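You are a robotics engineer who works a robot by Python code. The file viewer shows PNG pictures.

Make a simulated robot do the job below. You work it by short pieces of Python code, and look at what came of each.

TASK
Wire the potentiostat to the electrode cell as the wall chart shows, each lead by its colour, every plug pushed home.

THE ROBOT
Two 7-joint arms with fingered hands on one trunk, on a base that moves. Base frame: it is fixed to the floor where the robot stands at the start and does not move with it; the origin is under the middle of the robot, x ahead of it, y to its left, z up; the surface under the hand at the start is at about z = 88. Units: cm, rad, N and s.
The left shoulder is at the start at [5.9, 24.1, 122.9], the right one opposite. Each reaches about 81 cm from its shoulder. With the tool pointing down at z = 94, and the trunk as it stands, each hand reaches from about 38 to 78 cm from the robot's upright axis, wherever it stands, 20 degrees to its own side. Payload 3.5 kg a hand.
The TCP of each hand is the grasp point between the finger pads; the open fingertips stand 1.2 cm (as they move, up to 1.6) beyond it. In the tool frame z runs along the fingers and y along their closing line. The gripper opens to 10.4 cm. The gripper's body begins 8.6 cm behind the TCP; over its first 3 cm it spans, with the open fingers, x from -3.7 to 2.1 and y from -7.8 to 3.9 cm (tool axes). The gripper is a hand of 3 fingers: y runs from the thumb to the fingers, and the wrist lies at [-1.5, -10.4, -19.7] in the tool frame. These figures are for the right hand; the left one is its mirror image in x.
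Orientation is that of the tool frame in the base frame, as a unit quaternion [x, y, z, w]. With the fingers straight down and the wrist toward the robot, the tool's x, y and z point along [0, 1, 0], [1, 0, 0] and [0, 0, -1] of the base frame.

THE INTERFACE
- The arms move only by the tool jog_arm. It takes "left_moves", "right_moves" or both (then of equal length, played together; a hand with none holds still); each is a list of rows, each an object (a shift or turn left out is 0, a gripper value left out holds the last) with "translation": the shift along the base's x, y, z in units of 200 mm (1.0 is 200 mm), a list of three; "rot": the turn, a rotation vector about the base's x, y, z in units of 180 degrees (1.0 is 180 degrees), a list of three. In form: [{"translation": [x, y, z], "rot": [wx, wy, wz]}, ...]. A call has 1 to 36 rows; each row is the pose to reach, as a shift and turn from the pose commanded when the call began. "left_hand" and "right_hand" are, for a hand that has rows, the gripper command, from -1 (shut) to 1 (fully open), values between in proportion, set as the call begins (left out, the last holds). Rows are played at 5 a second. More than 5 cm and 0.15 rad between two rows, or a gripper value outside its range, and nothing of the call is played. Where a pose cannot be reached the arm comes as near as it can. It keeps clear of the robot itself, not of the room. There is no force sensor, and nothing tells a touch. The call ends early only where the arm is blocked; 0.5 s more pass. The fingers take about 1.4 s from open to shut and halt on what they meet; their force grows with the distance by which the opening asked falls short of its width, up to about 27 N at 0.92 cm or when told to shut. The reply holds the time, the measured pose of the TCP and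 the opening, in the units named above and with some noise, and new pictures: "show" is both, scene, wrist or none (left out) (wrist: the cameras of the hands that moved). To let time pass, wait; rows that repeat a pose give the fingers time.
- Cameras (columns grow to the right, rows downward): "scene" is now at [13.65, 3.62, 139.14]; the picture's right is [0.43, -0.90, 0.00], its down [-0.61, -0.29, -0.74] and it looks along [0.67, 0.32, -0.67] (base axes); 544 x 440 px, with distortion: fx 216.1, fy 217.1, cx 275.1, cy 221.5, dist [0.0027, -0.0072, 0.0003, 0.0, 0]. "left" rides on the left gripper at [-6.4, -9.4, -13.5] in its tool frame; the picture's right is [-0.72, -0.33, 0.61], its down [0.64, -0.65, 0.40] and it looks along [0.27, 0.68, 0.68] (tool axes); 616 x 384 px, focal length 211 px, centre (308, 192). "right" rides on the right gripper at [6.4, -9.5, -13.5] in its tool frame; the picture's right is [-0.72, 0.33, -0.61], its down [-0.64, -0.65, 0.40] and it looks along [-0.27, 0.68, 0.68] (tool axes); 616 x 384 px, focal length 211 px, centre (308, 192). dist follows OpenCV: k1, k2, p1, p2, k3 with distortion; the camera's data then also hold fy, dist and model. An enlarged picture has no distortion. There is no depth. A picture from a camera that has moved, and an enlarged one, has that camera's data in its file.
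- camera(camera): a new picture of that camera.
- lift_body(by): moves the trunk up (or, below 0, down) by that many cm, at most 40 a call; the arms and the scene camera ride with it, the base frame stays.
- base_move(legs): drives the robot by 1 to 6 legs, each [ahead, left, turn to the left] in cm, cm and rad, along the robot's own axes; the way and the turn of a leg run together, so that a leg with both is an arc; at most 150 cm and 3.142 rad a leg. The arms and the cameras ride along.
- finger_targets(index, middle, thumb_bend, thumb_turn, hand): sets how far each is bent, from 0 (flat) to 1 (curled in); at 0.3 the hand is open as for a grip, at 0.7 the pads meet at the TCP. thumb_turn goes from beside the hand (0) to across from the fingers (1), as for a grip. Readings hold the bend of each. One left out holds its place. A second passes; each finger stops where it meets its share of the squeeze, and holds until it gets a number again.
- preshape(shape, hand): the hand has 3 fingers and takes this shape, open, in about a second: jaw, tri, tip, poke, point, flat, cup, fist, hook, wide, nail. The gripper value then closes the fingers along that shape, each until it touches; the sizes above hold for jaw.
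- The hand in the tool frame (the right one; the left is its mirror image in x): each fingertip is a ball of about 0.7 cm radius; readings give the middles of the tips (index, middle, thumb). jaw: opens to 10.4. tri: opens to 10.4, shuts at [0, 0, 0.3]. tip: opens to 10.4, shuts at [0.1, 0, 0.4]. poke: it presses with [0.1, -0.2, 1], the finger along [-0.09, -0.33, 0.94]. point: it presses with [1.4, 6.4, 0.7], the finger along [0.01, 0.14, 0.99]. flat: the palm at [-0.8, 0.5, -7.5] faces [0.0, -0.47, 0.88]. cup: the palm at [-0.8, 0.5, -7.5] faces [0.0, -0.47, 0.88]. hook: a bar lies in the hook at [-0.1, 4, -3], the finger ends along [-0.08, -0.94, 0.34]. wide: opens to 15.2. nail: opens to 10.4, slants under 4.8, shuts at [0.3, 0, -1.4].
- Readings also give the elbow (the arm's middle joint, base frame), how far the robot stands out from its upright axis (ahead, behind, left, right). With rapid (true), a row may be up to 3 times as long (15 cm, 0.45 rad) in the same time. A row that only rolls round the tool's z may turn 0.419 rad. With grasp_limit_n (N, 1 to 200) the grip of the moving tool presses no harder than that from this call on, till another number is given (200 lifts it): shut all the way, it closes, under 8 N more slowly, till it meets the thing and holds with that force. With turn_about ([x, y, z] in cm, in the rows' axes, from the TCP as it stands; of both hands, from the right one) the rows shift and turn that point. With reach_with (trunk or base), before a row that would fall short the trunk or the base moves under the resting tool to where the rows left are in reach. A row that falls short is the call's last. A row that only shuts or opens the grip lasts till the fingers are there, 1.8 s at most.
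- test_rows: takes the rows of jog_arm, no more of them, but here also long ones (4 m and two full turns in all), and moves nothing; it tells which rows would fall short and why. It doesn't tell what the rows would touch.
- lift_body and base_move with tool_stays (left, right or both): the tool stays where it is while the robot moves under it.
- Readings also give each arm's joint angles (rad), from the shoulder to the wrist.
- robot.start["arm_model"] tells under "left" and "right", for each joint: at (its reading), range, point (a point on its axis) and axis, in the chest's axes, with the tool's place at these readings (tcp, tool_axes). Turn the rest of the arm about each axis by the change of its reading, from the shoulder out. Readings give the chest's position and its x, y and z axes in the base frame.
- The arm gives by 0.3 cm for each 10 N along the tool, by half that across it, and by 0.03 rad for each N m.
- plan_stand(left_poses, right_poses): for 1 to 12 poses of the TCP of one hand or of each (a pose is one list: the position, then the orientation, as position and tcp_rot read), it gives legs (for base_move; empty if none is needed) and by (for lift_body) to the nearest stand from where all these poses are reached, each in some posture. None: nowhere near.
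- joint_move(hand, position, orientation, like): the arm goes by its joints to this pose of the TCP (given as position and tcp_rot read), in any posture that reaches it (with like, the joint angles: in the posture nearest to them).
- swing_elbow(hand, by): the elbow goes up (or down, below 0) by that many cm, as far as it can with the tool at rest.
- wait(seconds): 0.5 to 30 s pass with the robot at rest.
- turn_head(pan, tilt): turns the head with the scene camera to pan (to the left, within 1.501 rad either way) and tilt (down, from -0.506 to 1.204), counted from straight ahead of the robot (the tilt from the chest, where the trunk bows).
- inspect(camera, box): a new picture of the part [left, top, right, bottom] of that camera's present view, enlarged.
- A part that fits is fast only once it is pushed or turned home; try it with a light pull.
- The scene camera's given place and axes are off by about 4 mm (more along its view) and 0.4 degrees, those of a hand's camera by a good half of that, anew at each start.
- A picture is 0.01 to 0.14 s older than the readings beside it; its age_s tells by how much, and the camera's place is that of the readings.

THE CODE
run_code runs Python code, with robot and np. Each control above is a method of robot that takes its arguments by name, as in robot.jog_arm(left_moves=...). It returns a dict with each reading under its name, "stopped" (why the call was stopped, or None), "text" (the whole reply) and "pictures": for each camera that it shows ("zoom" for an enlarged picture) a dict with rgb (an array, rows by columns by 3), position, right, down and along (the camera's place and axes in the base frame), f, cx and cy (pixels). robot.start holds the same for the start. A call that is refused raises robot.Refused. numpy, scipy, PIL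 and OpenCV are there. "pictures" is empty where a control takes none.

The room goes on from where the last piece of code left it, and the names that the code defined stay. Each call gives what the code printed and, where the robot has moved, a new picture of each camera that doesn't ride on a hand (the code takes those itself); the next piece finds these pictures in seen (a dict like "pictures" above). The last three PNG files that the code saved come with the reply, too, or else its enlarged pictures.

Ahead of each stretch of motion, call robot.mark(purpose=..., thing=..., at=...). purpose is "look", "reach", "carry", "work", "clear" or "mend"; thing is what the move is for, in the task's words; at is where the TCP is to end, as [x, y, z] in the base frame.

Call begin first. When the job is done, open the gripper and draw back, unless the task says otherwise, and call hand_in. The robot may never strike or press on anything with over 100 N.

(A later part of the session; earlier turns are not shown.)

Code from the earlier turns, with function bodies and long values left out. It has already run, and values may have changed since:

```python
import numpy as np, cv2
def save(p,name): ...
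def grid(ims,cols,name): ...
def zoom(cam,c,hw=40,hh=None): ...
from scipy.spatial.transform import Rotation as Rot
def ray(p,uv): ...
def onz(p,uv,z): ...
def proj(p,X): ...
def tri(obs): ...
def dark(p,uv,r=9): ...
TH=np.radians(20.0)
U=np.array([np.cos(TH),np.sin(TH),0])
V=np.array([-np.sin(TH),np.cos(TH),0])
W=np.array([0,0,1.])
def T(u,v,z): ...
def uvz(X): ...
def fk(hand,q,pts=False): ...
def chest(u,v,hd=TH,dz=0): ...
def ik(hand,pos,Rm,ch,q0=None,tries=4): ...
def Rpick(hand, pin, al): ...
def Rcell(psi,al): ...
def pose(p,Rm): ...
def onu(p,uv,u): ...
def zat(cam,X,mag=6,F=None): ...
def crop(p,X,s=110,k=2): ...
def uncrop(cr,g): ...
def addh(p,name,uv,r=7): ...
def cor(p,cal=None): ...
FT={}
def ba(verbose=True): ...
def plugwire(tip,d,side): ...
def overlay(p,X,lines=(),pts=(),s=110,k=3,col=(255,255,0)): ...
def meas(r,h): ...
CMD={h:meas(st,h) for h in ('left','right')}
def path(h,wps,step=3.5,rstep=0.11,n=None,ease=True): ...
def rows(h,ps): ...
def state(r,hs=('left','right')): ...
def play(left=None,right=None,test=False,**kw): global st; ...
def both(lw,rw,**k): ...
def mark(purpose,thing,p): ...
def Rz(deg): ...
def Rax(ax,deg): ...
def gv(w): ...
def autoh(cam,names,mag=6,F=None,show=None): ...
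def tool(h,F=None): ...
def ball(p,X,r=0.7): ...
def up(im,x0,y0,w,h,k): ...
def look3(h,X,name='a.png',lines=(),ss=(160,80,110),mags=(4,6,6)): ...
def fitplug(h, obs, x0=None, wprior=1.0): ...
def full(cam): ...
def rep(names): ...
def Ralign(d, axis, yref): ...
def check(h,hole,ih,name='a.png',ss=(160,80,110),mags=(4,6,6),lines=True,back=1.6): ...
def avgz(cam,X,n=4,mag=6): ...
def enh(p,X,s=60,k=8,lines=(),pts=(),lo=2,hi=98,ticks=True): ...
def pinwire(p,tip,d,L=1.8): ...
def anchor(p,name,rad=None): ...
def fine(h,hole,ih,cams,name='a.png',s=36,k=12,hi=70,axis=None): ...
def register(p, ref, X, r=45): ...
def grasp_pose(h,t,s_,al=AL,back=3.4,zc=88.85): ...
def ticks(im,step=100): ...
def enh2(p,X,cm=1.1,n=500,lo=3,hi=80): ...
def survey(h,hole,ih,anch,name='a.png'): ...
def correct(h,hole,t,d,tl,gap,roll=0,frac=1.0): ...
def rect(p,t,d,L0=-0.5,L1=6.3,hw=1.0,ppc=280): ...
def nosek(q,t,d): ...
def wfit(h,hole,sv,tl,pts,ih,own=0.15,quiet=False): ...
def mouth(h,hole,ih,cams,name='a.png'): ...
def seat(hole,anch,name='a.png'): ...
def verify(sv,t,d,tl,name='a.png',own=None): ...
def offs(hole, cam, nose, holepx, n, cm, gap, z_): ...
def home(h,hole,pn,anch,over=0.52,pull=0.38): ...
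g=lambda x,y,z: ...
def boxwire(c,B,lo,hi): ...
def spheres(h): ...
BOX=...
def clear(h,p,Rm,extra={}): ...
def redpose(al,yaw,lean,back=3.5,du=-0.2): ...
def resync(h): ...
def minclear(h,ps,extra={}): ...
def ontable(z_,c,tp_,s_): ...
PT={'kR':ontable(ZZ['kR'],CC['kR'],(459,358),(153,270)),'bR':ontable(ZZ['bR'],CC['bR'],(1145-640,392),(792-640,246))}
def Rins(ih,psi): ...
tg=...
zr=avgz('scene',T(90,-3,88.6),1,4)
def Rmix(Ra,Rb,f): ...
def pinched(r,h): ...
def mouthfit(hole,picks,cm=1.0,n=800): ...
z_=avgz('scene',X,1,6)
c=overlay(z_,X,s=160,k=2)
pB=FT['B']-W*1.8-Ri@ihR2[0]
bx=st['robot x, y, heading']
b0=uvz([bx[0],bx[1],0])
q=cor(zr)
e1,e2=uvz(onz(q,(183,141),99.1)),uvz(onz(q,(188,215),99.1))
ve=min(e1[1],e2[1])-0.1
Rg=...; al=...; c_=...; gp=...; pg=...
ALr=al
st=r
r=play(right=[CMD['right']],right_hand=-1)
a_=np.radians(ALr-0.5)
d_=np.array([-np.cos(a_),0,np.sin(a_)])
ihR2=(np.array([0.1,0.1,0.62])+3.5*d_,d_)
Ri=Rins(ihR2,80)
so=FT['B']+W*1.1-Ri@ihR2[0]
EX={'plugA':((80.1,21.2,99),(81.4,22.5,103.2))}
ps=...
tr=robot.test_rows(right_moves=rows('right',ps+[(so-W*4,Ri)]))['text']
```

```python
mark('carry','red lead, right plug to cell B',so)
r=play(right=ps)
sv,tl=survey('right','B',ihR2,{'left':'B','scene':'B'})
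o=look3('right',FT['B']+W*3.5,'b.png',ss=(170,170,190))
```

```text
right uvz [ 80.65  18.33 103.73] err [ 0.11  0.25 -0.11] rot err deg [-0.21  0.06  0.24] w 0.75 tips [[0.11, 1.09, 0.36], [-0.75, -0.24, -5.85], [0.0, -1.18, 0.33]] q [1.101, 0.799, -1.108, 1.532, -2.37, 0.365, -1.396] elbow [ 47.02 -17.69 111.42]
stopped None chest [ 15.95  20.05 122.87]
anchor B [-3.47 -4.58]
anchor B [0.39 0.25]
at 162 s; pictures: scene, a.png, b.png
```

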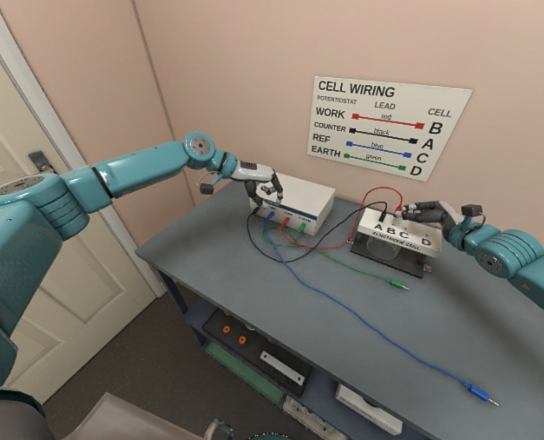

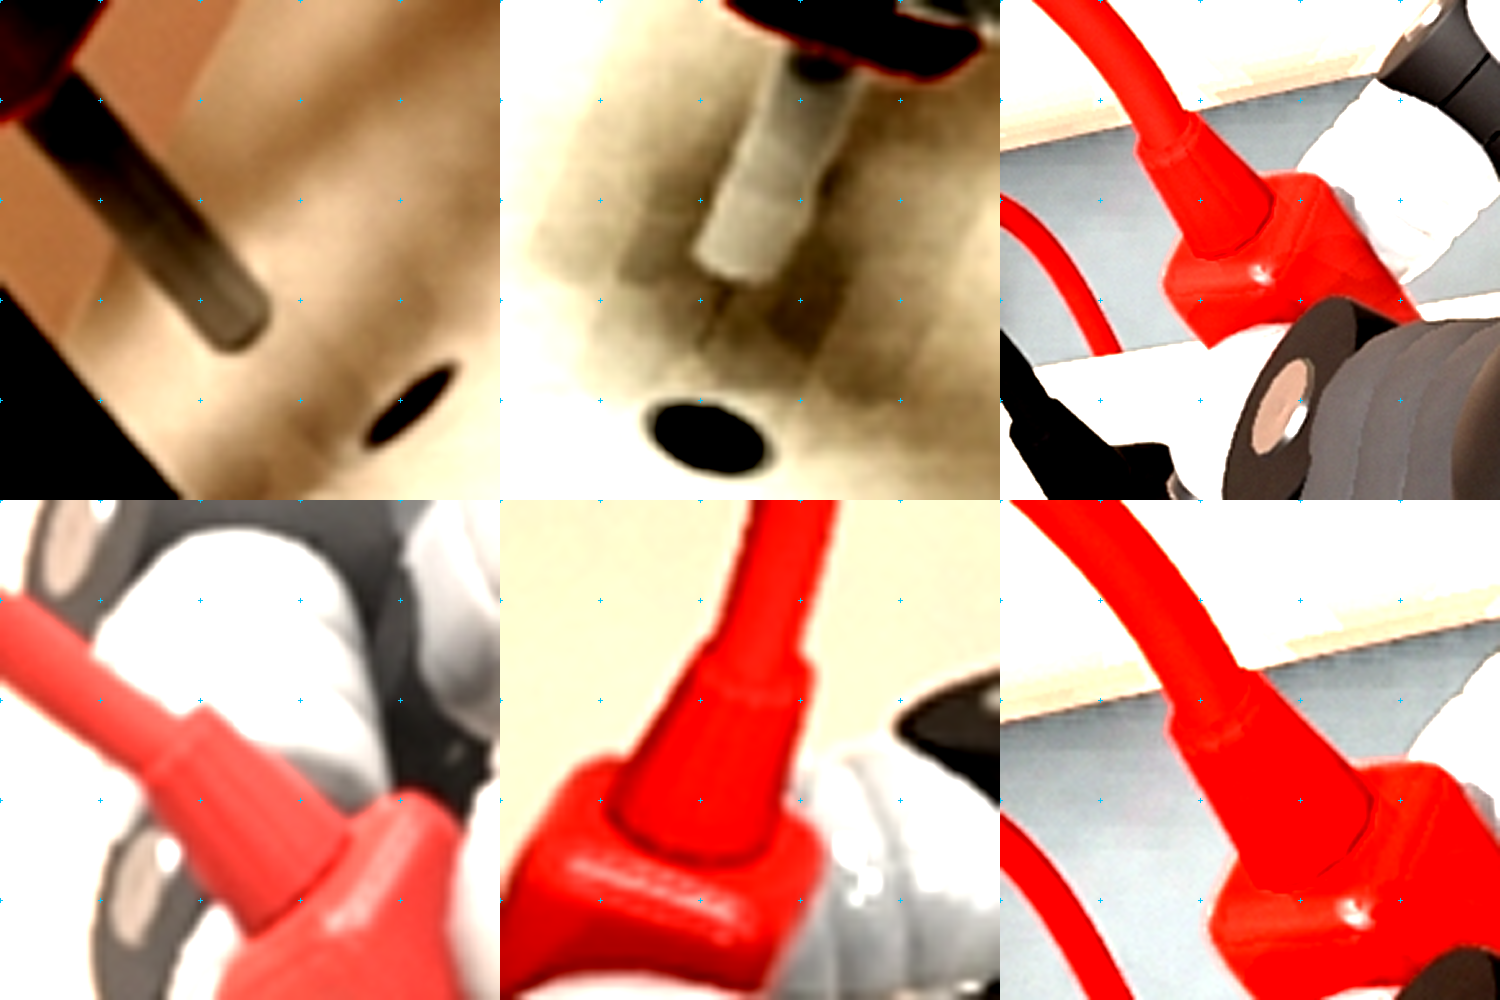

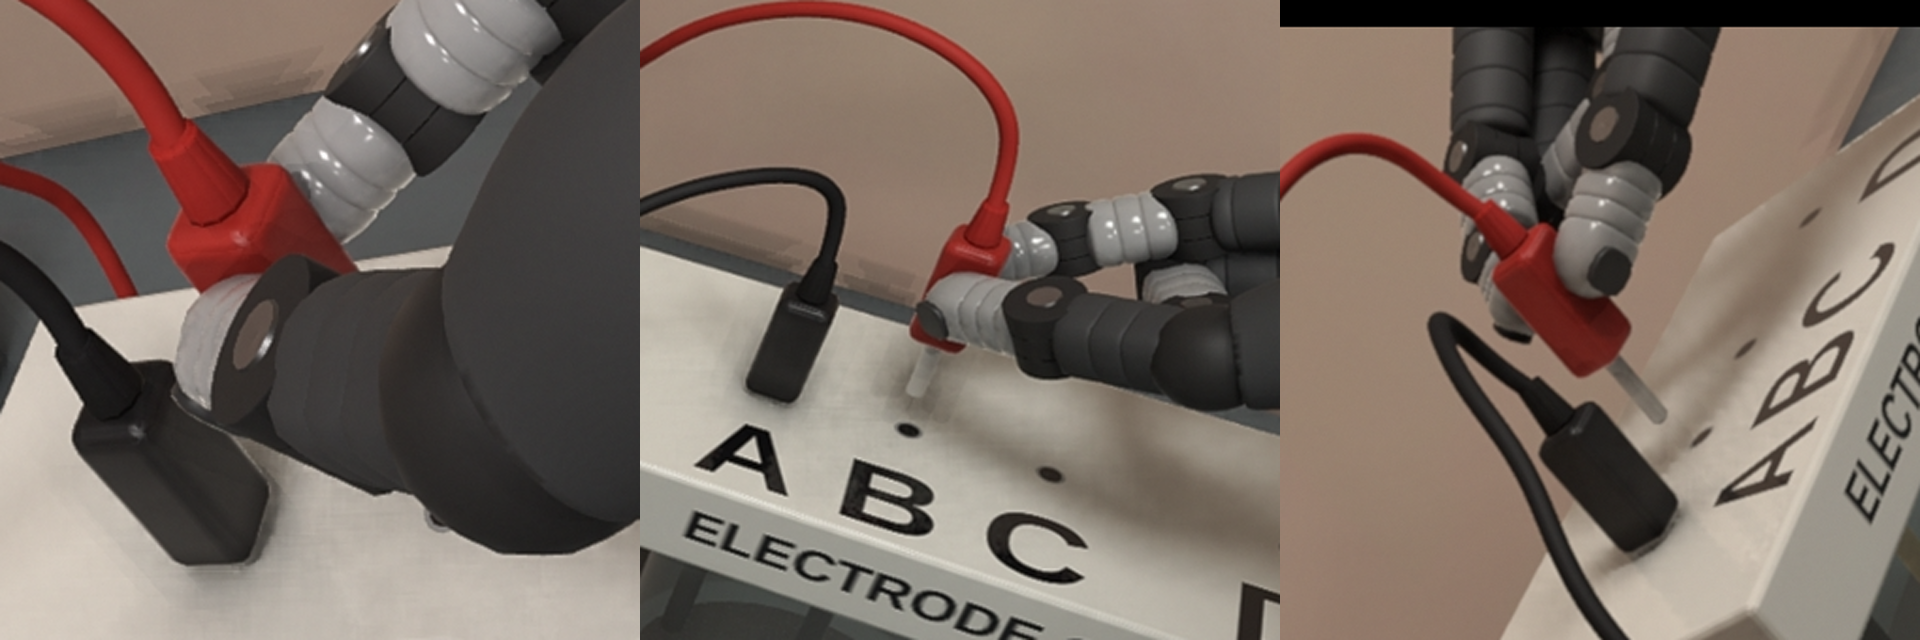

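```python
pts=[('left',1,'n',(256,341)),('left',1,'a',(130,190)),('left',2,'s',(172,742)),('left',2,'b',(297,882)),('scene',1,'n',(730,279)),('scene',1,'a',(805,100)),('scene',2,'s',(760,662)),('scene',2,'b',(695,818)),('right',2,'s',(1212,705)),('right',2,'b',(1302,835))]
t,d,ih=wfit('right','B',sv,tl,pts,ihR2,own=0.3)
print(t,d,ih, uvz(t))
import inspect as _i
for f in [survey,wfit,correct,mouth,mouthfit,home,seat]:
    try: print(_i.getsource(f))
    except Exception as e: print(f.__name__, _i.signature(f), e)
```

```text
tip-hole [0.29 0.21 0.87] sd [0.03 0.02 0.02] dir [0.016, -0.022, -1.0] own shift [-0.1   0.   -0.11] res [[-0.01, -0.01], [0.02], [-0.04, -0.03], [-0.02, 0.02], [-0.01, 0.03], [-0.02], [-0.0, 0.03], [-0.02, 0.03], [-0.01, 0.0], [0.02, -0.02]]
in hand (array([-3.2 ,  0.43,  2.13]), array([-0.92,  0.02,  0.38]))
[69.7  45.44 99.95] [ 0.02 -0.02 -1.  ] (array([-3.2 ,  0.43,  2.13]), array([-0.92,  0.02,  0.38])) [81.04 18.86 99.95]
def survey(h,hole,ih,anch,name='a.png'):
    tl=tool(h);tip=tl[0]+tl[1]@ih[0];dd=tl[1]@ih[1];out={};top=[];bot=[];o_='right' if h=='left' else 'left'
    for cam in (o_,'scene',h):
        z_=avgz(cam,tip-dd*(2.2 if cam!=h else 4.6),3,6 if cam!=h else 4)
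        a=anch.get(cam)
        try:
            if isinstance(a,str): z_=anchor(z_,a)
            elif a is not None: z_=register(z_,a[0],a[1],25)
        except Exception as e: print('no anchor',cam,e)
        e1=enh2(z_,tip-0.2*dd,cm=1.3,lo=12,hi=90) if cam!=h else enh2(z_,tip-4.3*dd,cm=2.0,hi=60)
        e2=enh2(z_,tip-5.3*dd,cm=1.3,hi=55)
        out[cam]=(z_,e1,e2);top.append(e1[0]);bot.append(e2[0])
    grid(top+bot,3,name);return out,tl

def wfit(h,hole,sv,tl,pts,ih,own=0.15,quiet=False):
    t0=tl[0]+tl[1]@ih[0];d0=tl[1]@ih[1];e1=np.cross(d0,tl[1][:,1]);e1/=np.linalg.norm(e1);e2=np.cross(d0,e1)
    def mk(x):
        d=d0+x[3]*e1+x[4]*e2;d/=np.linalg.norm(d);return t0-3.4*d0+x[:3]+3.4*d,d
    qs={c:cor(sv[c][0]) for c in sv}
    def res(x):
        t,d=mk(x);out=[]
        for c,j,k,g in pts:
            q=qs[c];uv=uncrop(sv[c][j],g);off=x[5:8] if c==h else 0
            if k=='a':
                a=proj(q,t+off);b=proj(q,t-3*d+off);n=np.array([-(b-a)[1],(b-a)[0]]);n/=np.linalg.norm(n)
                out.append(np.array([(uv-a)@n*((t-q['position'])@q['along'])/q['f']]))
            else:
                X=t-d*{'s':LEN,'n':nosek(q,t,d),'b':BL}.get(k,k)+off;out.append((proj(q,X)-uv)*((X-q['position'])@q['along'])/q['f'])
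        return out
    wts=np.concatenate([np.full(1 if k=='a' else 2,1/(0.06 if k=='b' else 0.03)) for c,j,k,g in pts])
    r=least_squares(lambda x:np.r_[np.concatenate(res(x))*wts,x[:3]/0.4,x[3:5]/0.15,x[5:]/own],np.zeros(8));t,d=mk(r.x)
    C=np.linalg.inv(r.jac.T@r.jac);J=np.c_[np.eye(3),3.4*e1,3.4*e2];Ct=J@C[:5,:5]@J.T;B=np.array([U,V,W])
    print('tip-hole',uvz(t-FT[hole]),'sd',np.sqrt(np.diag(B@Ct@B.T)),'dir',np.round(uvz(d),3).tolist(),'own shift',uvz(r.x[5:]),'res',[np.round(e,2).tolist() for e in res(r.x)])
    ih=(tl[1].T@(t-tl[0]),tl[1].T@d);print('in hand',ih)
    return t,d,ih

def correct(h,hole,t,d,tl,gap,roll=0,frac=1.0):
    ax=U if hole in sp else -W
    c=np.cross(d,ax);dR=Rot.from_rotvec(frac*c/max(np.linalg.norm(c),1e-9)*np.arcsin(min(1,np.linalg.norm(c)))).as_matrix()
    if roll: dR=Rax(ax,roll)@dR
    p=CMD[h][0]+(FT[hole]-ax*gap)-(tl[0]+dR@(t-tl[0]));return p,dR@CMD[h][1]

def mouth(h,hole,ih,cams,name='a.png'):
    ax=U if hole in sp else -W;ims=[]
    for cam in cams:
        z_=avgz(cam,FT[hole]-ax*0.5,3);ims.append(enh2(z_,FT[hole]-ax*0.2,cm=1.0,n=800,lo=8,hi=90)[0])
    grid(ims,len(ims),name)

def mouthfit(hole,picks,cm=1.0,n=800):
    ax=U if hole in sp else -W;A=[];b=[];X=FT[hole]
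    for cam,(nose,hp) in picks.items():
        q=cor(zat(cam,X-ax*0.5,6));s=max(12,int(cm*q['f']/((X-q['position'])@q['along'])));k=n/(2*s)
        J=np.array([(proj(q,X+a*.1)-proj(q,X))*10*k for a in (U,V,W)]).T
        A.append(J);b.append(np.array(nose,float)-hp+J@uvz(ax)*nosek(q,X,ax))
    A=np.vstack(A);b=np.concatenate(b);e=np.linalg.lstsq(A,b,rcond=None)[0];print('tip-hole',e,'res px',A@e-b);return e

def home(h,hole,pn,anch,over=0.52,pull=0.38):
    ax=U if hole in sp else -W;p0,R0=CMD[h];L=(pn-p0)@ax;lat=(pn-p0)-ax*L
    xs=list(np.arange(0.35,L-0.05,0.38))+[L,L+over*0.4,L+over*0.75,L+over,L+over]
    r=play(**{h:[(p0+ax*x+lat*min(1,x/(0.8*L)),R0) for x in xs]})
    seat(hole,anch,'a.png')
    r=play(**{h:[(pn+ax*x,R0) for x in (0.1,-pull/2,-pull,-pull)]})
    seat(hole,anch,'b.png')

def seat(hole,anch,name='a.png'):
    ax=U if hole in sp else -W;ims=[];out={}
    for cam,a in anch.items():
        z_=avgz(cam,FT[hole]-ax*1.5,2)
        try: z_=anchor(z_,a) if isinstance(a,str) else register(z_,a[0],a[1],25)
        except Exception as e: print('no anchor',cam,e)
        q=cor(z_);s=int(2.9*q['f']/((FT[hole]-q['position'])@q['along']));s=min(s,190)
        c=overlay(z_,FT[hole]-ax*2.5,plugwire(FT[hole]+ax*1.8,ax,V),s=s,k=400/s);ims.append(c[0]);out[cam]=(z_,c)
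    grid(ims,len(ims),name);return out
at 162 s; pictures: none, as the robot has not moved
```

```python
ihR3=ih
p,R=correct('right','B',t,d,tl,0.3)
mark('carry','red plug to socket B',p)
r=play(right=[(p,R),(p,R)])
print(r['text'])
sv2,tl2=survey('right','B',ihR3,{'left':(sv['left'][0],T(77.6,18.66,99.1))})
```

```text
right uvz [ 80.45  17.83 103.12] err [ 0.14  0.05 -0.14] rot err deg [-0.   -0.12  0.02] w 0.75 tips [[0.11, 1.09, 0.36], [-0.75, -0.24, -5.85], [0.0, -1.18, 0.33]] q [1.075, 0.806, -1.098, 1.534, -2.372, 0.342, -1.381] elbow [ 46.58 -17.9  110.95]
stopped None chest [ 15.94  20.04 122.87]
time_s: 162.7
left_position: [45.64, 69.12, 104.35]
left_tcp_rot: [0.856, 0.487, 0.088, 0.149]
left_grip_width: 2.46
left_shape: tip
left_bend: [0.6, 0.93, 0.61, 1.0]
left_fingertips: [[-0.02, 1.88, 0.37], [0.95, -0.35, -4.7], [-0.03, -2.02, 0.27]]
left_joint angles: [1.496, 0.827, -1.386, 1.363, 2.129, -0.813, -0.867]
left_elbow: [4.62, 74.56, 118.94]
right_position: [69.5, 44.27, 103.12]
right_tcp_rot: [0.538, 0.634, 0.352, -0.431]
right_grip_width: 0.75
right_shape: tip
right_bend: [0.67, 1.0, 0.67, 1.0]
right_fingertips: [[0.11, 1.09, 0.36], [-0.75, -0.24, -5.85], [0.0, -1.18, 0.33]]
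right_joint angles: [1.075, 0.806, -1.098, 1.534, -2.372, 0.342, -1.381]
right_elbow: [49.89, -0.89, 110.95]
right joints allow a turn about the tool's z of: [1.92, -1.396]
trunk travel left (down, up): [-32.3, 43.1]
robot x, y, heading: [4.86, 22.73, 0.574]
stands out: [69.0, 24.0, 51.1, 51.6]
chest position: [8.13, 24.28, 122.87]
chest axes: [[0.8351, 0.539, -0.1096], [-0.5422, 0.8402, 0.0001], [0.0922, 0.0593, 0.994]]
head pan, tilt: [0.3, 0.721]
register [-3.75 -4.31] 0.986
at 163 s; pictures: scene, a.png
```

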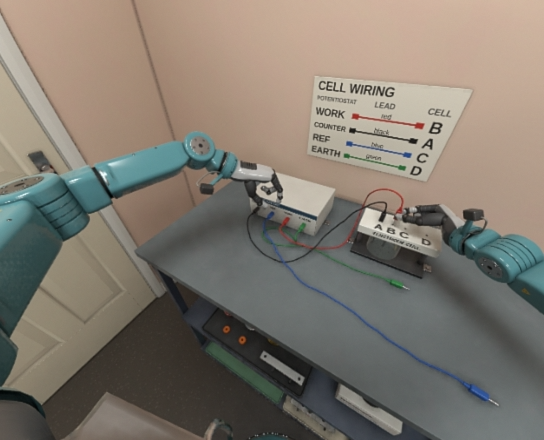

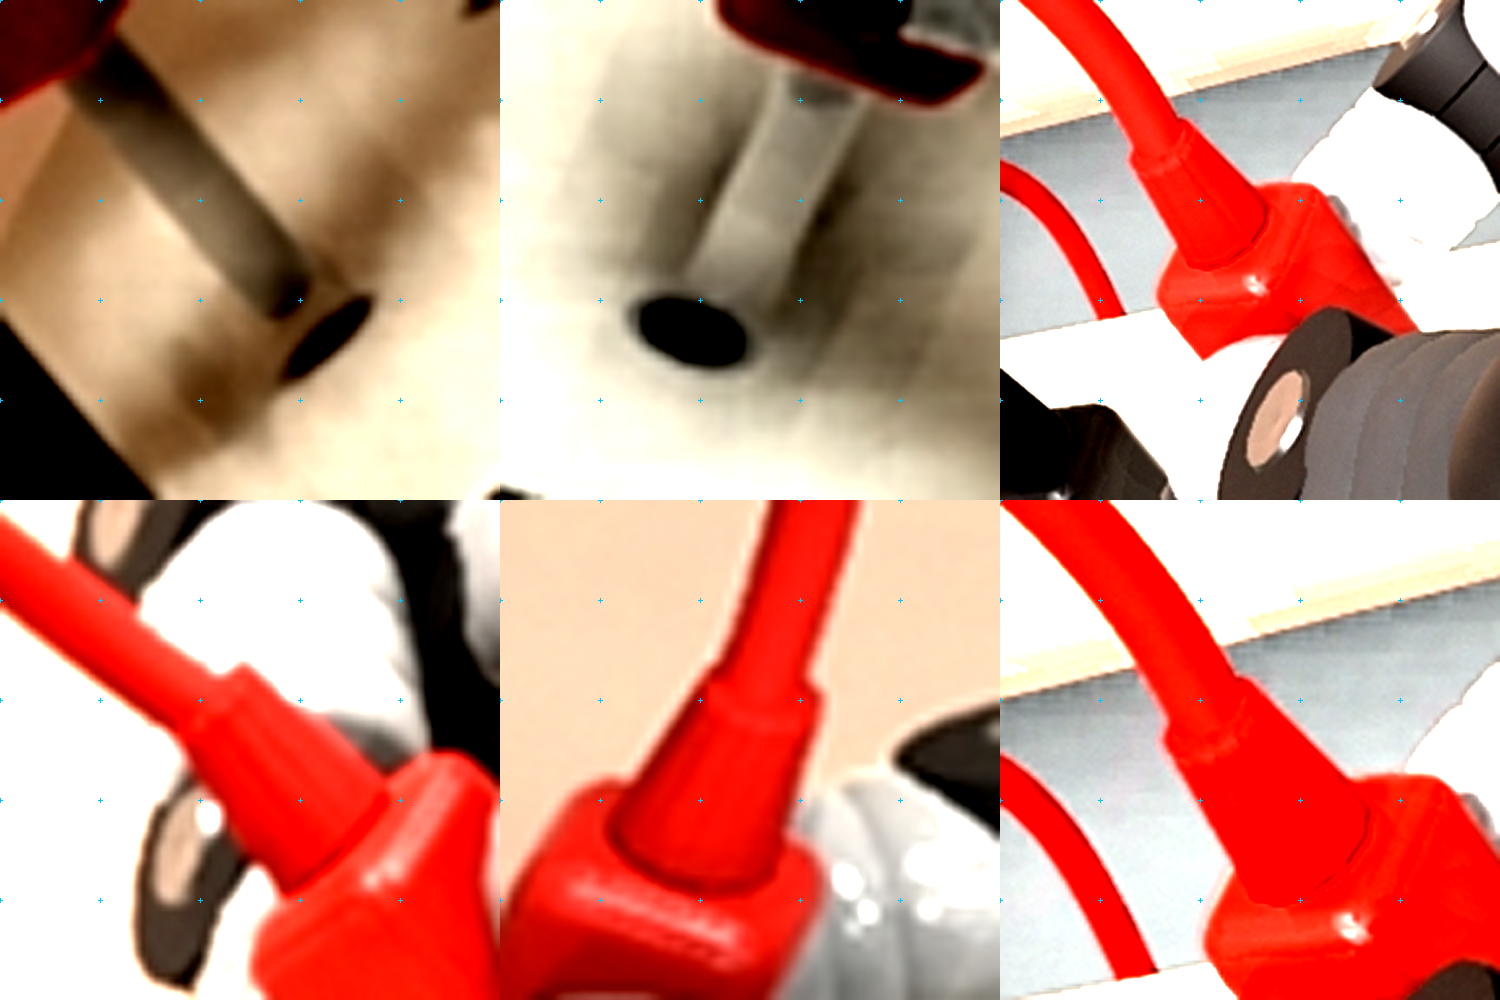

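```python
pts=[('left',1,'n',(298,307)),('left',1,'a',(150,130)),('left',2,'s',(208,698)),('left',2,'b',(335,842)),('scene',1,'a',(738,280)),('scene',1,'a',(815,110)),('scene',2,'s',(768,688)),('scene',2,'b',(697,842)),('right',2,'s',(1208,713)),('right',2,'b',(1300,848))]
t,d,ih=wfit('right','B',sv2,tl2,pts,ihR3,own=0.3)
mouth('right','B',ih,['left','scene'])
```

```text
tip-hole [ 0.03 -0.08  0.26] sd [0.03 0.02 0.02] dir [-0.002, -0.001, -1.0] own shift [-0.04 -0.02 -0.03] res [[0.0, -0.01], [0.01], [-0.03, -0.01], [-0.03, 0.01], [0.01], [-0.01], [0.0, 0.03], [-0.02, 0.04], [-0.0, 0.01], [0.02, -0.03]]
in hand (array([-3.29,  0.4 ,  2.21]), array([-0.92,  0.02,  0.38]))
at 163 s; pictures: a.png
```

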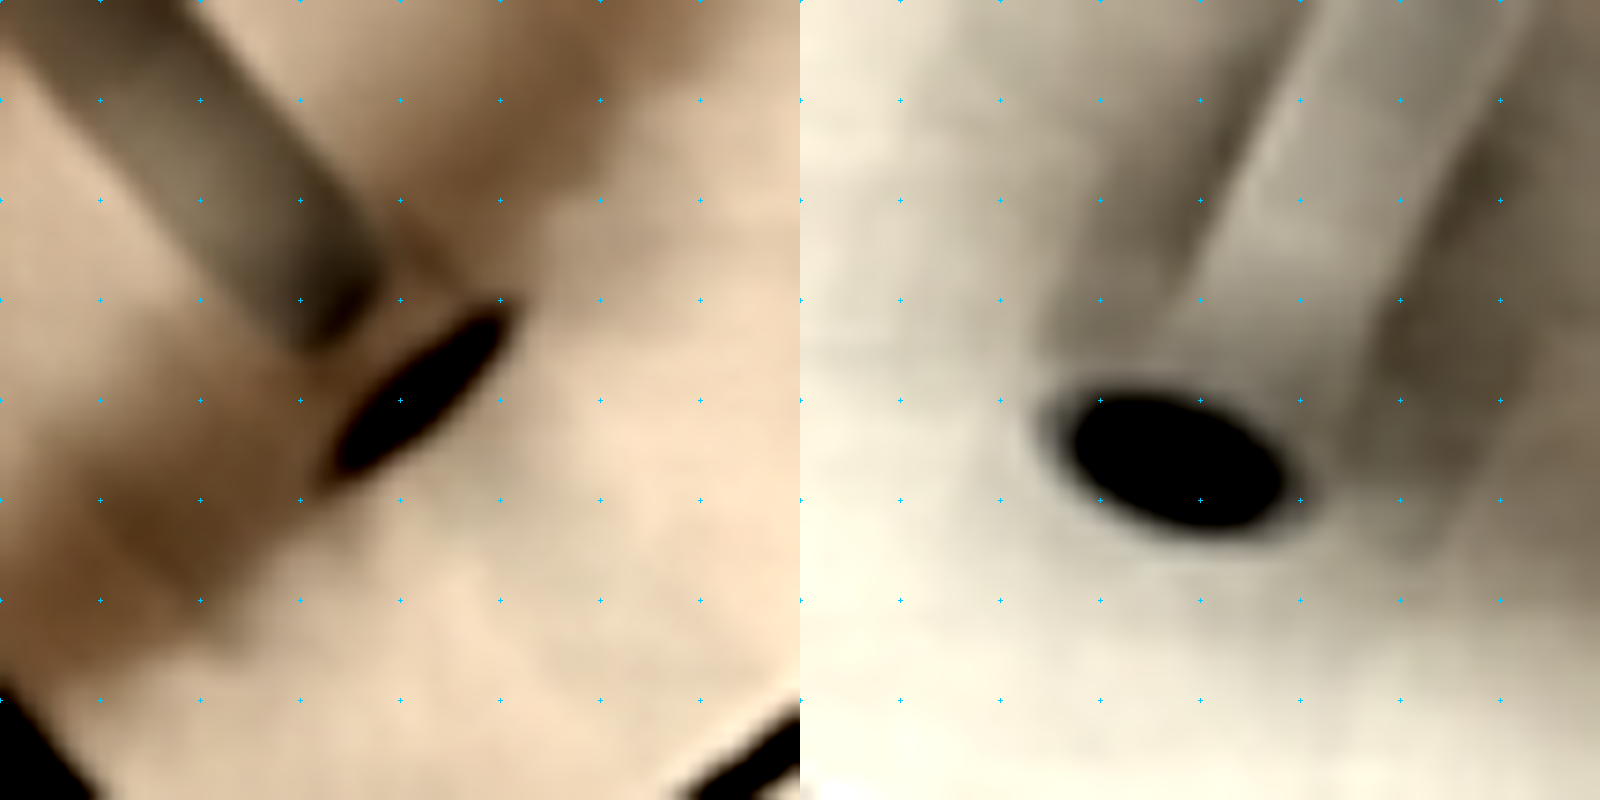

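```python
ihR3=ih
p0,R0=CMD['right']
pnB=p0+V*0.06-U*0.02-W*(0.26+1.8+0.08)
mark('work','red plug into socket B',pnB)
r=play(right=[(p0+V*0.06-U*0.02-W*0.15,R0),(p0+V*0.06-U*0.02-W*0.56,R0)])
sv3,tl3=survey('right','B',ihR3,{'left':(sv['left'][0],T(77.6,18.66,99.1))})
```

```text
right uvz [ 80.36  17.8  102.67] err [ 0.08 -0.05 -0.03] rot err deg [-0.14 -0.13  0.03] w 0.75 tips [[0.11, 1.09, 0.36], [-0.75, -0.24, -5.85], [0.0, -1.18, 0.33]] q [1.065, 0.801, -1.098, 1.525, -2.379, 0.333, -1.382] elbow [ 46.47 -17.96 110.74]
stopped None chest [ 15.95  20.04 122.87]
register [-3.69 -4.26] 0.97
at 164 s; pictures: scene, a.png
```

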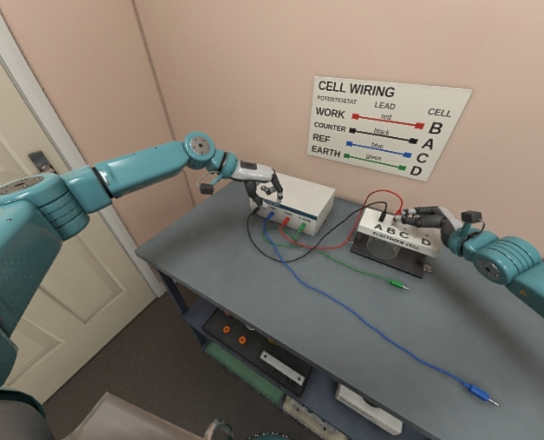

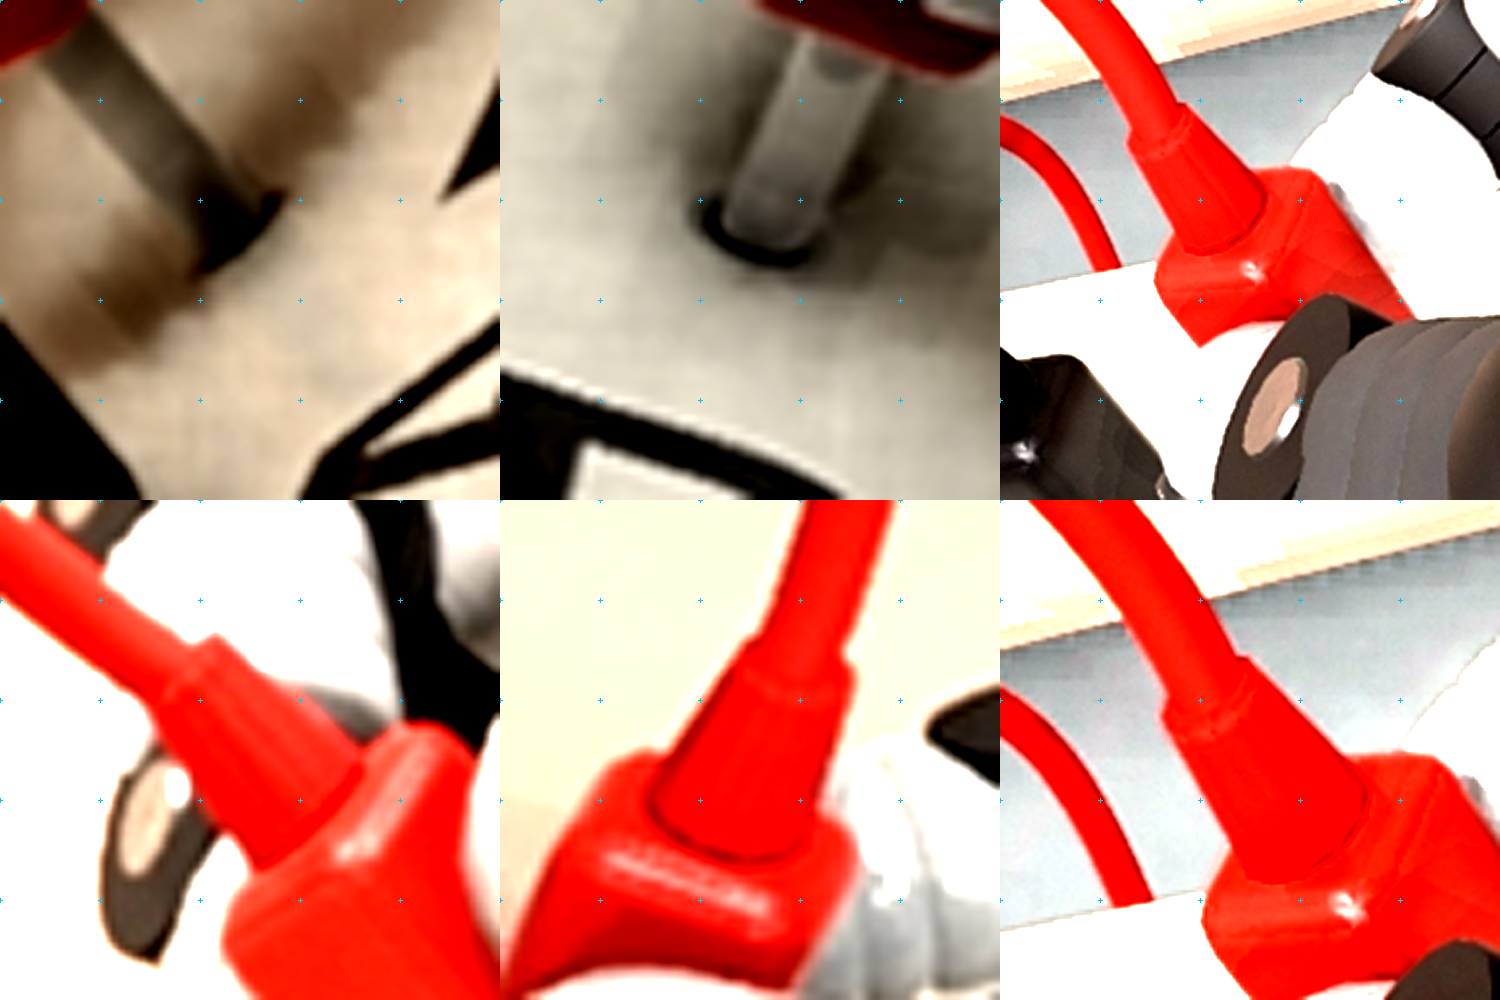

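```python
pts=[('left',1,'a',(205,195)),('left',1,'a',(90,65)),('left',2,'s',(180,665)),('left',2,'b',(308,815)),('scene',1,'a',(778,200)),('scene',1,'a',(835,80)),('scene',2,'s',(800,655)),('scene',2,'b',(733,810)),('right',2,'s',(1206,693)),('right',2,'b',(1298,828))]
t,d,ih=wfit('right','B',sv3,tl3,pts,ihR3,own=0.3)
mouth('right','B',ih,['left','scene'])
```

```text
tip-hole [-0.02 -0.01 -0.23] sd [0.04 0.02 0.02] dir [-0.007, 0.005, -1.0] own shift [-0.07 -0.04 -0.09] res [[0.01], [-0.01], [-0.04, -0.01], [-0.03, -0.0], [0.0], [-0.0], [0.0, 0.04], [-0.04, 0.04], [-0.0, 0.01], [0.01, -0.02]]
in hand (array([-3.18,  0.36,  2.19]), array([-0.92,  0.01,  0.38]))
at 164 s; pictures: a.png
```

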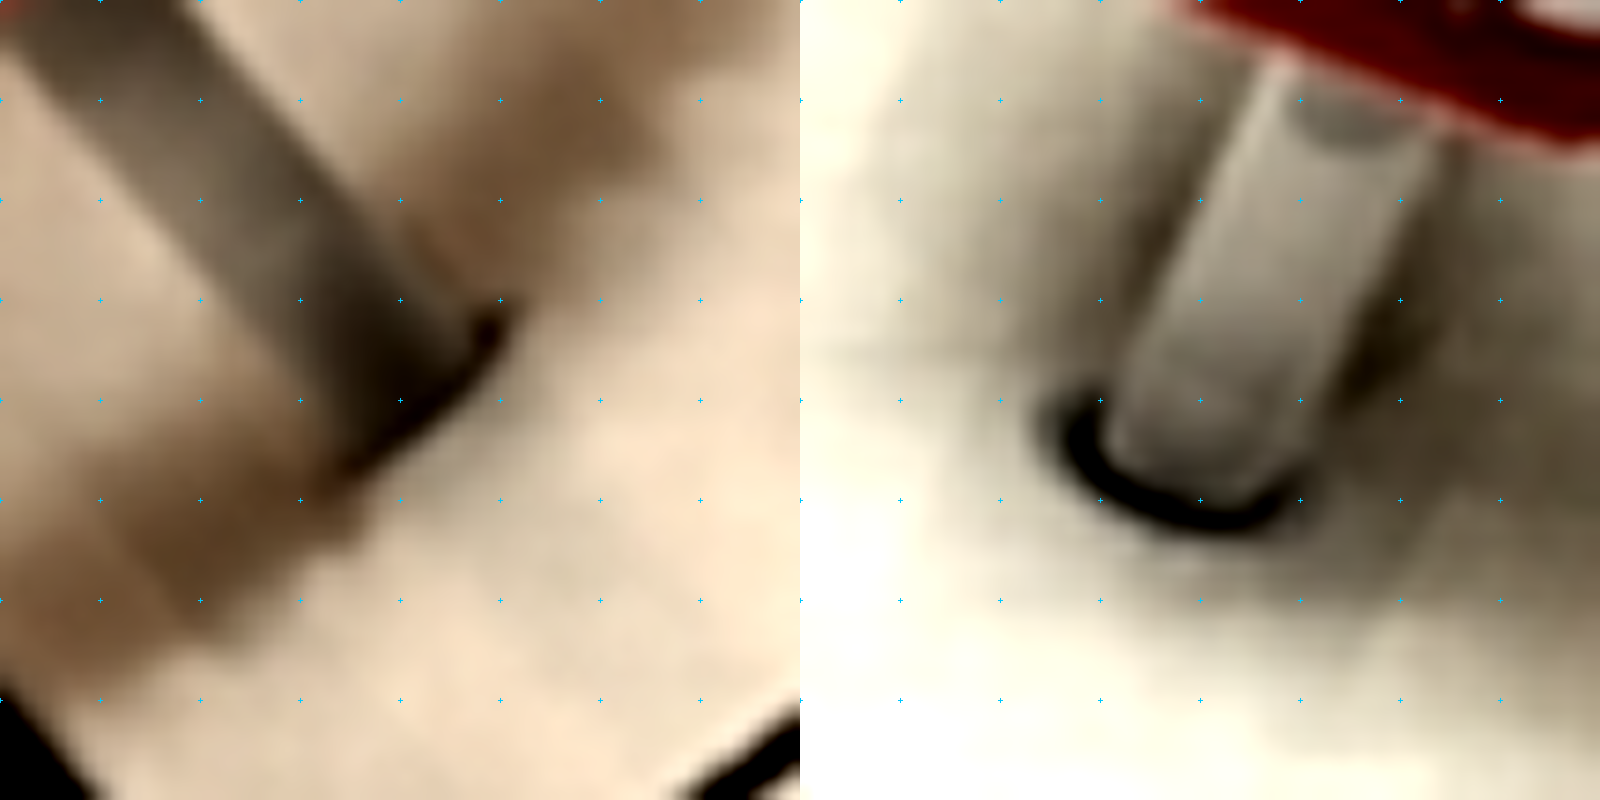

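```python
p0,R0=CMD['right']
pnB=p0-W*1.65+V*0.03
mark('work','red plug into socket B',pnB)
anB={'scene':(sv['scene'][0],T(77.8,18.66,99.1)),'left':(sv['left'][0],T(77.6,18.66,99.1))}
home('right','B',pnB,anB,over=1.05,pull=0.55)
```

```text
right uvz [ 80.32  17.95 100.79] err [0.04 0.08 0.79] rot err deg [ 0.65 -0.33  0.13] w 0.78 tips [[0.07, 1.04, 0.39], [-0.75, -0.24, -5.85], [0.2, -1.02, 0.29]] q [1.023, 0.78, -1.089, 1.484, -2.407, 0.276, -1.389] elbow [ 46.58 -17.75 109.6 ]
stopped None chest [ 15.88  19.96 122.96]
register [ 0.36 -0.47] 0.923
register [-3.36 -5.91] 0.873
right uvz [ 80.23  17.94 101.26] err [-0.05  0.07 -0.34] rot err deg [-0.28  0.2  -0.04] w 0.77 tips [[0.05, 1.12, 0.39], [-0.8, -0.24, -5.89], [-0.19, -0.95, 0.16]] q [1.037, 0.789, -1.091, 1.508, -2.395, 0.318, -1.386] elbow [ 46.25 -17.6  110.03]
stopped None chest [ 16.09  20.1  122.95]
register [0.3  0.11] 0.909
register [-4.9  -8.48] 0.875
at 167 s; pictures: scene, a.png, b.png
```

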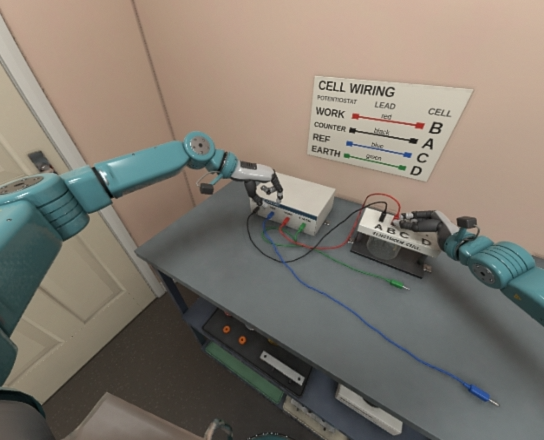

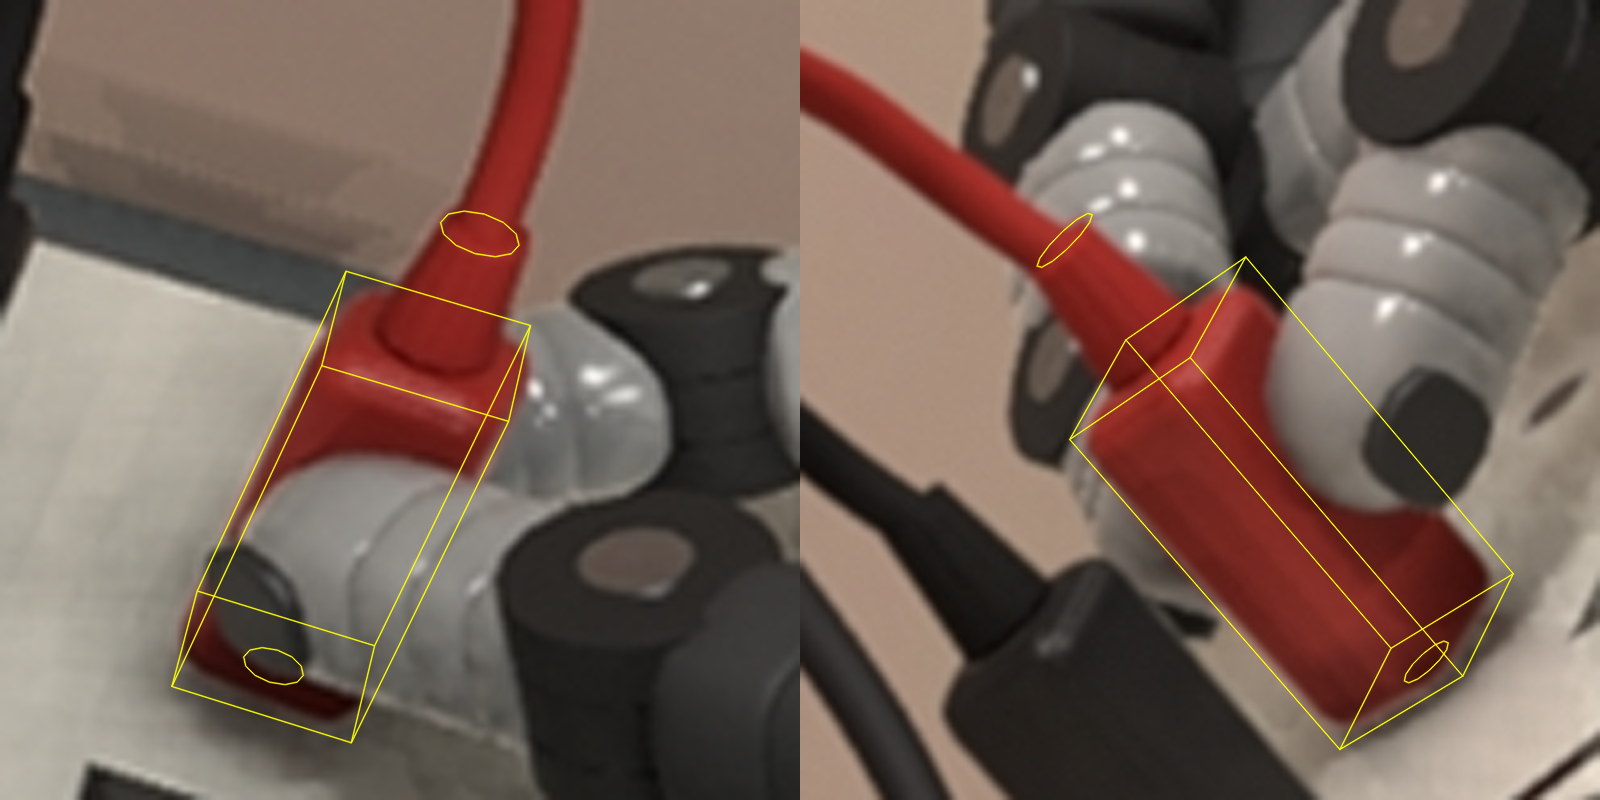

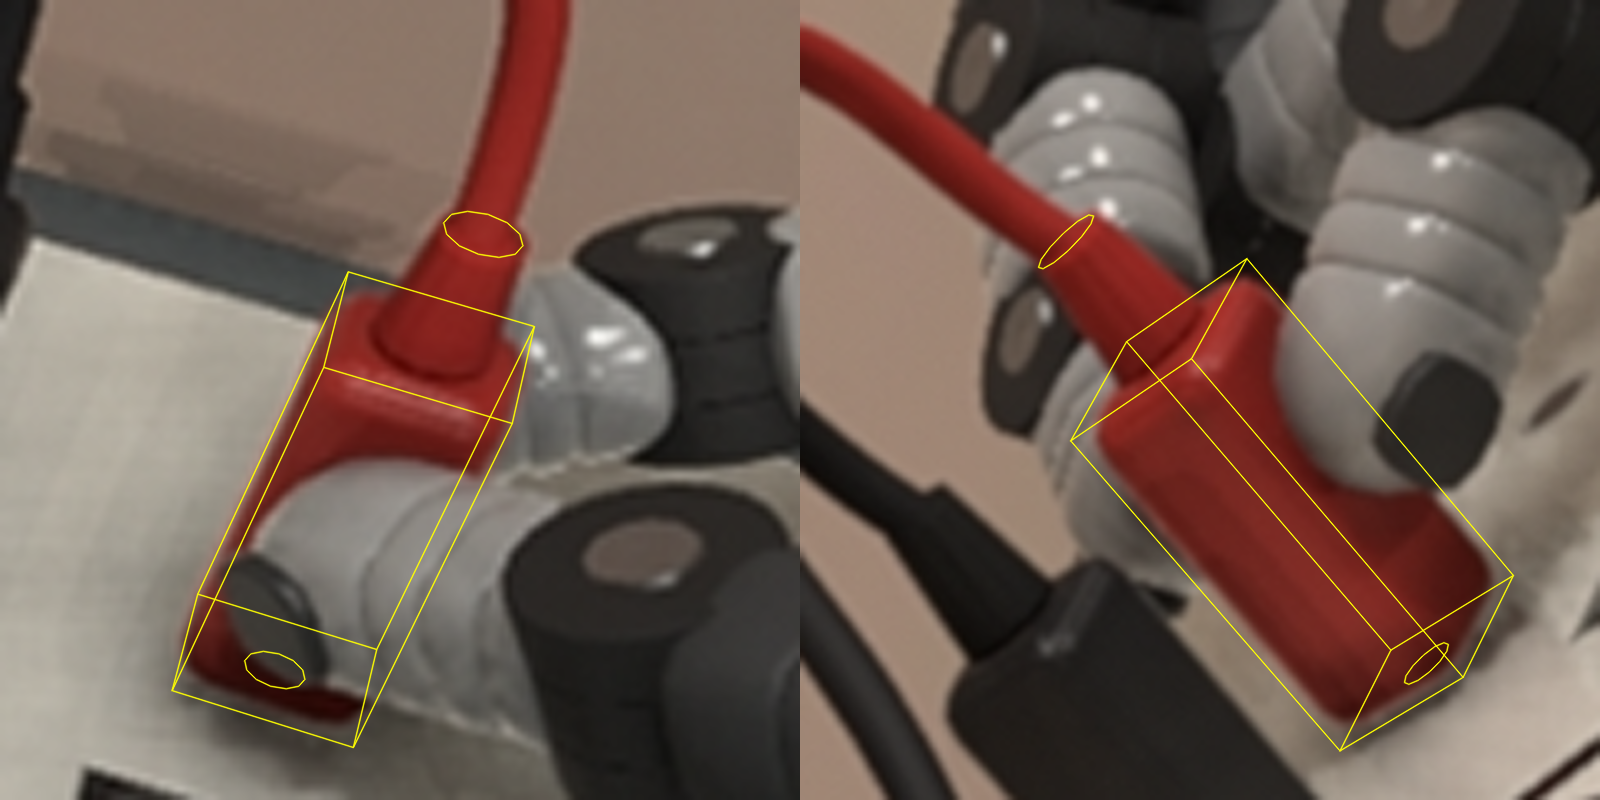

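```python
print(PT['bR'], EX)
zb=avgz('scene',T(52.6,-4.5,88.6),3,6)
cb=overlay(zb,T(52.6,-4.5,88.6),[],s=160,k=2.5)
zg=avgz('scene',T(70.2,12.5,88.6),3,6)
cg=overlay(zg,T(70.2,12.5,88.6),[],s=100,k=4)
grid([cb[0],cg[0]],2,'a.png')
```

```text
(array([51.57, 10.97, 88.6 ]), array([50.41, 16.64, 88.6 ])) {'plugA': ((80.1, 21.2, 99), (81.4, 22.5, 103.2))}
at 167 s; pictures: a.png
```

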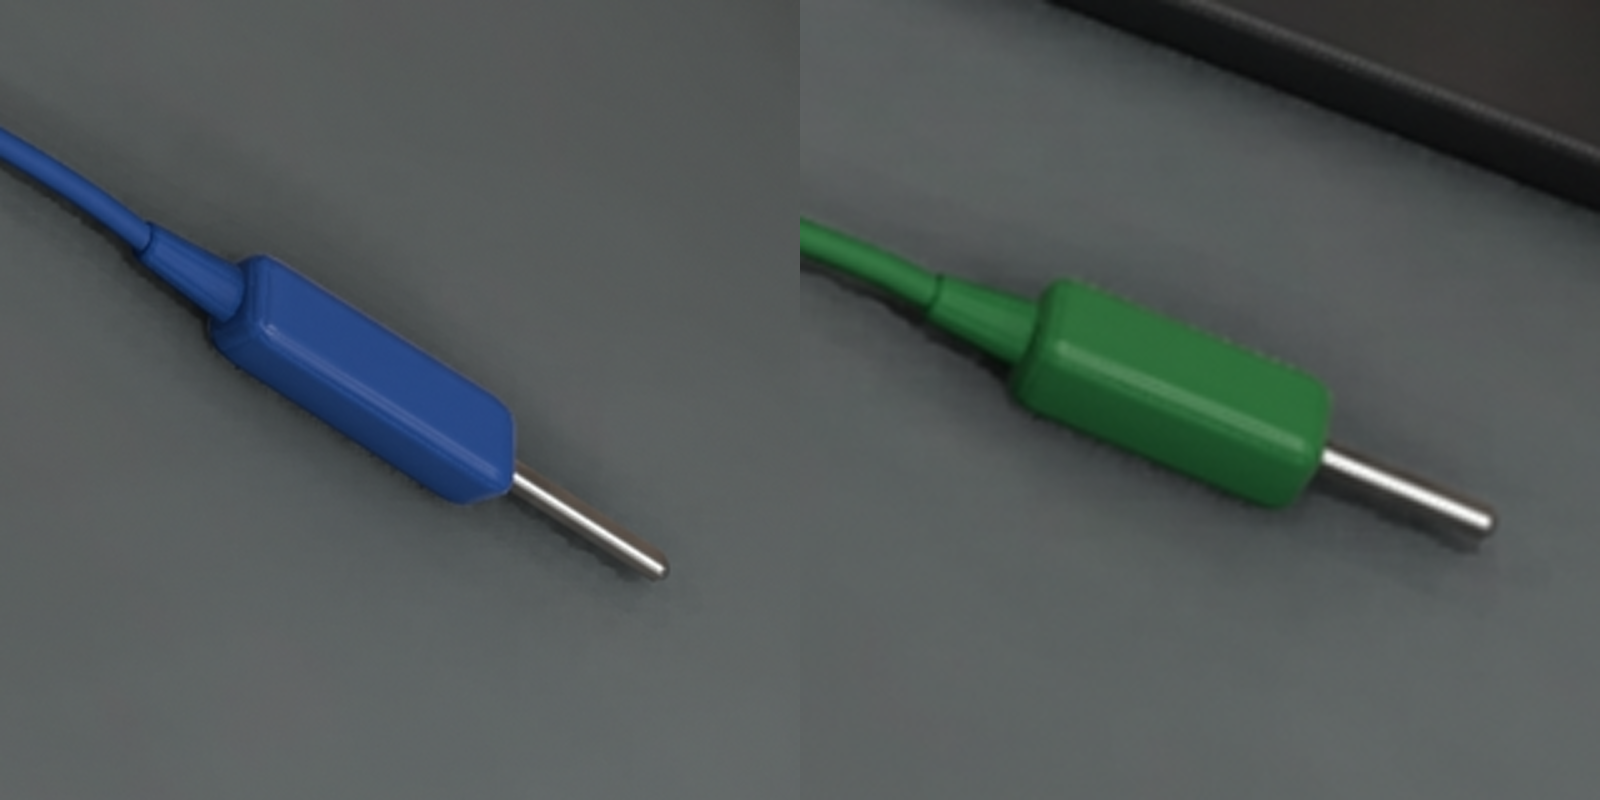

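```python
tb,sb=ontable(zb,cb,(668,574),(147,240))
tg,sg=ontable(zg,cg,(697,525),(135,294))
pg,Rg,gp=grasp_pose('right',tb.copy(),sb.copy(),back=3.45)
print(uvz(pg),uvz(gp),uvz(Rg[:,2]),uvz(Rg[:,1]))
p0,R0=CMD['right']
print(uvz(R0[:,2]),uvz(R0[:,1]),Rot.from_matrix(Rg@R0.T).magnitude())
EX['plugB']=((80.1,18.0,99),(81.4,19.3,103.2))
sav=CMD['right']
pr=pnB+W*0.12
CMD['right']=(pr,R0)
w=[(pr-R0[:,2]*2.5,R0),(T(77.5,9.5,106.5),Rmix(R0,Rg,0.1)),(T(66,0,103),Rmix(R0,Rg,0.55)),(pg+W*6+U*2,Rmix(R0,Rg,0.95)),(pg+W*3.5,Rg)]
psb=path('right',w);print(len(psb),minclear('right',psb,EX))
CMD['right']=sav
play(right=psb+[(pg,Rg)],test=True)
```

```text
[52.16 -7.34 88.6 ] [53.04 -1.61 88.6 ] len 5.8
[70.17  9.51 88.6 ] [70.21 15.32 88.6 ] len 5.81
[52.78 -3.72 89.23] [52.69 -3.88 88.85] [-0.08 -0.49 -0.87] [ 0.99 -0.15  0.  ]
[ 0.15  0.91 -0.38] [ 0.98 -0.17 -0.02] 1.7039278379940983
20 {'wall': (18.9, 'iPIP', 0), 'pot': (22.8, 'tIP', 0), 'lid': (1.3, 'mPIP', 0), 'cellbody': (3.5, 'mPIP', 0), 'table': (4.9, 'tIP', 19), 'plugA': (5.4, 'tIP', 0), 'plugB': (2.9, 'tIP', 0)}
every row is in reach
right fingertips at the last pose, as now bent (base frame): [[51.9, 14.7, 88.8], [50.2, 16.8, 94.7], [49.9, 14.2, 89.1]]
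at 167 s; pictures: scene
```

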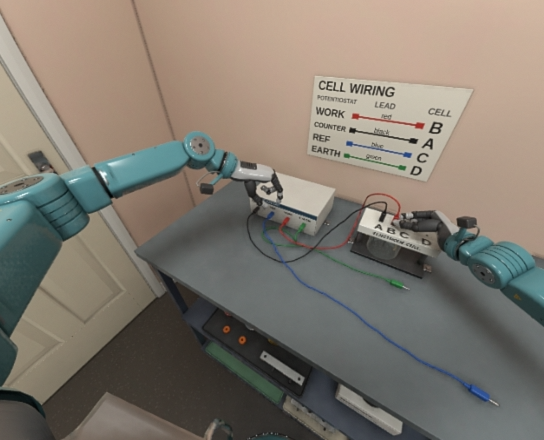

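```python
mark('clear','red plug in socket B',pr-R0[:,2]*2.5)
r=play(right=[(pr,R0)])
r=play(right=[(pr,R0)],right_hand=gv(2.4))
print(pinched(r,'right'))
if r['right_grip_width']>2.0:
    mark('reach','blue plug for the cell',pg)
    r=play(right=path('right',w))
    o=look3('right',gp,'a.png',plugwire(tb,(tb-sb)/np.linalg.norm(tb-sb),W),ss=(160,160,110))
```

```text
right uvz [ 80.27  17.95 101.28] err [-0.02  0.07  0.11] rot err deg [-0.03  0.11 -0.02] w 0.66 tips [[0.05, 1.12, 0.39], [-0.8, -0.24, -5.89], [-0.19, -0.95, 0.16]] q [1.037, 0.787, -1.093, 1.501, -2.393, 0.307, -1.389] elbow [ 46.28 -17.6  110.08]
stopped None chest [ 16.05  20.09 122.97]
right uvz [ 80.32  17.83 101.17] err [ 0.04 -0.04 -0.  ] rot err deg [-0.08 -0.05  0.07] w 2.39 tips [[0.0, 1.9, 0.42], [-0.92, -0.37, -5.07], [-0.06, -1.97, 0.25]] q [1.035, 0.787, -1.091, 1.499, -2.395, 0.305, -1.389] elbow [ 46.42 -17.65 109.86]
stopped None chest [ 16.04  20.09 122.97]
True
right uvz [52.83 -3.75 92.74] err [ 0.06 -0.03  0.01] rot err deg [0.19 0.01 0.01] w 2.39 tips [[0.0, 1.9, 0.42], [-0.89, -0.41, -4.81], [-0.06, -1.97, 0.25]] q [1.508, 0.927, -1.925, 2.442, -2.492, 2.011, -1.412] elbow [ 47.42 -20.42 118.05]
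stopped None chest [ 16.01  20.06 122.68]
at 174 s; pictures: scene, a.png
```

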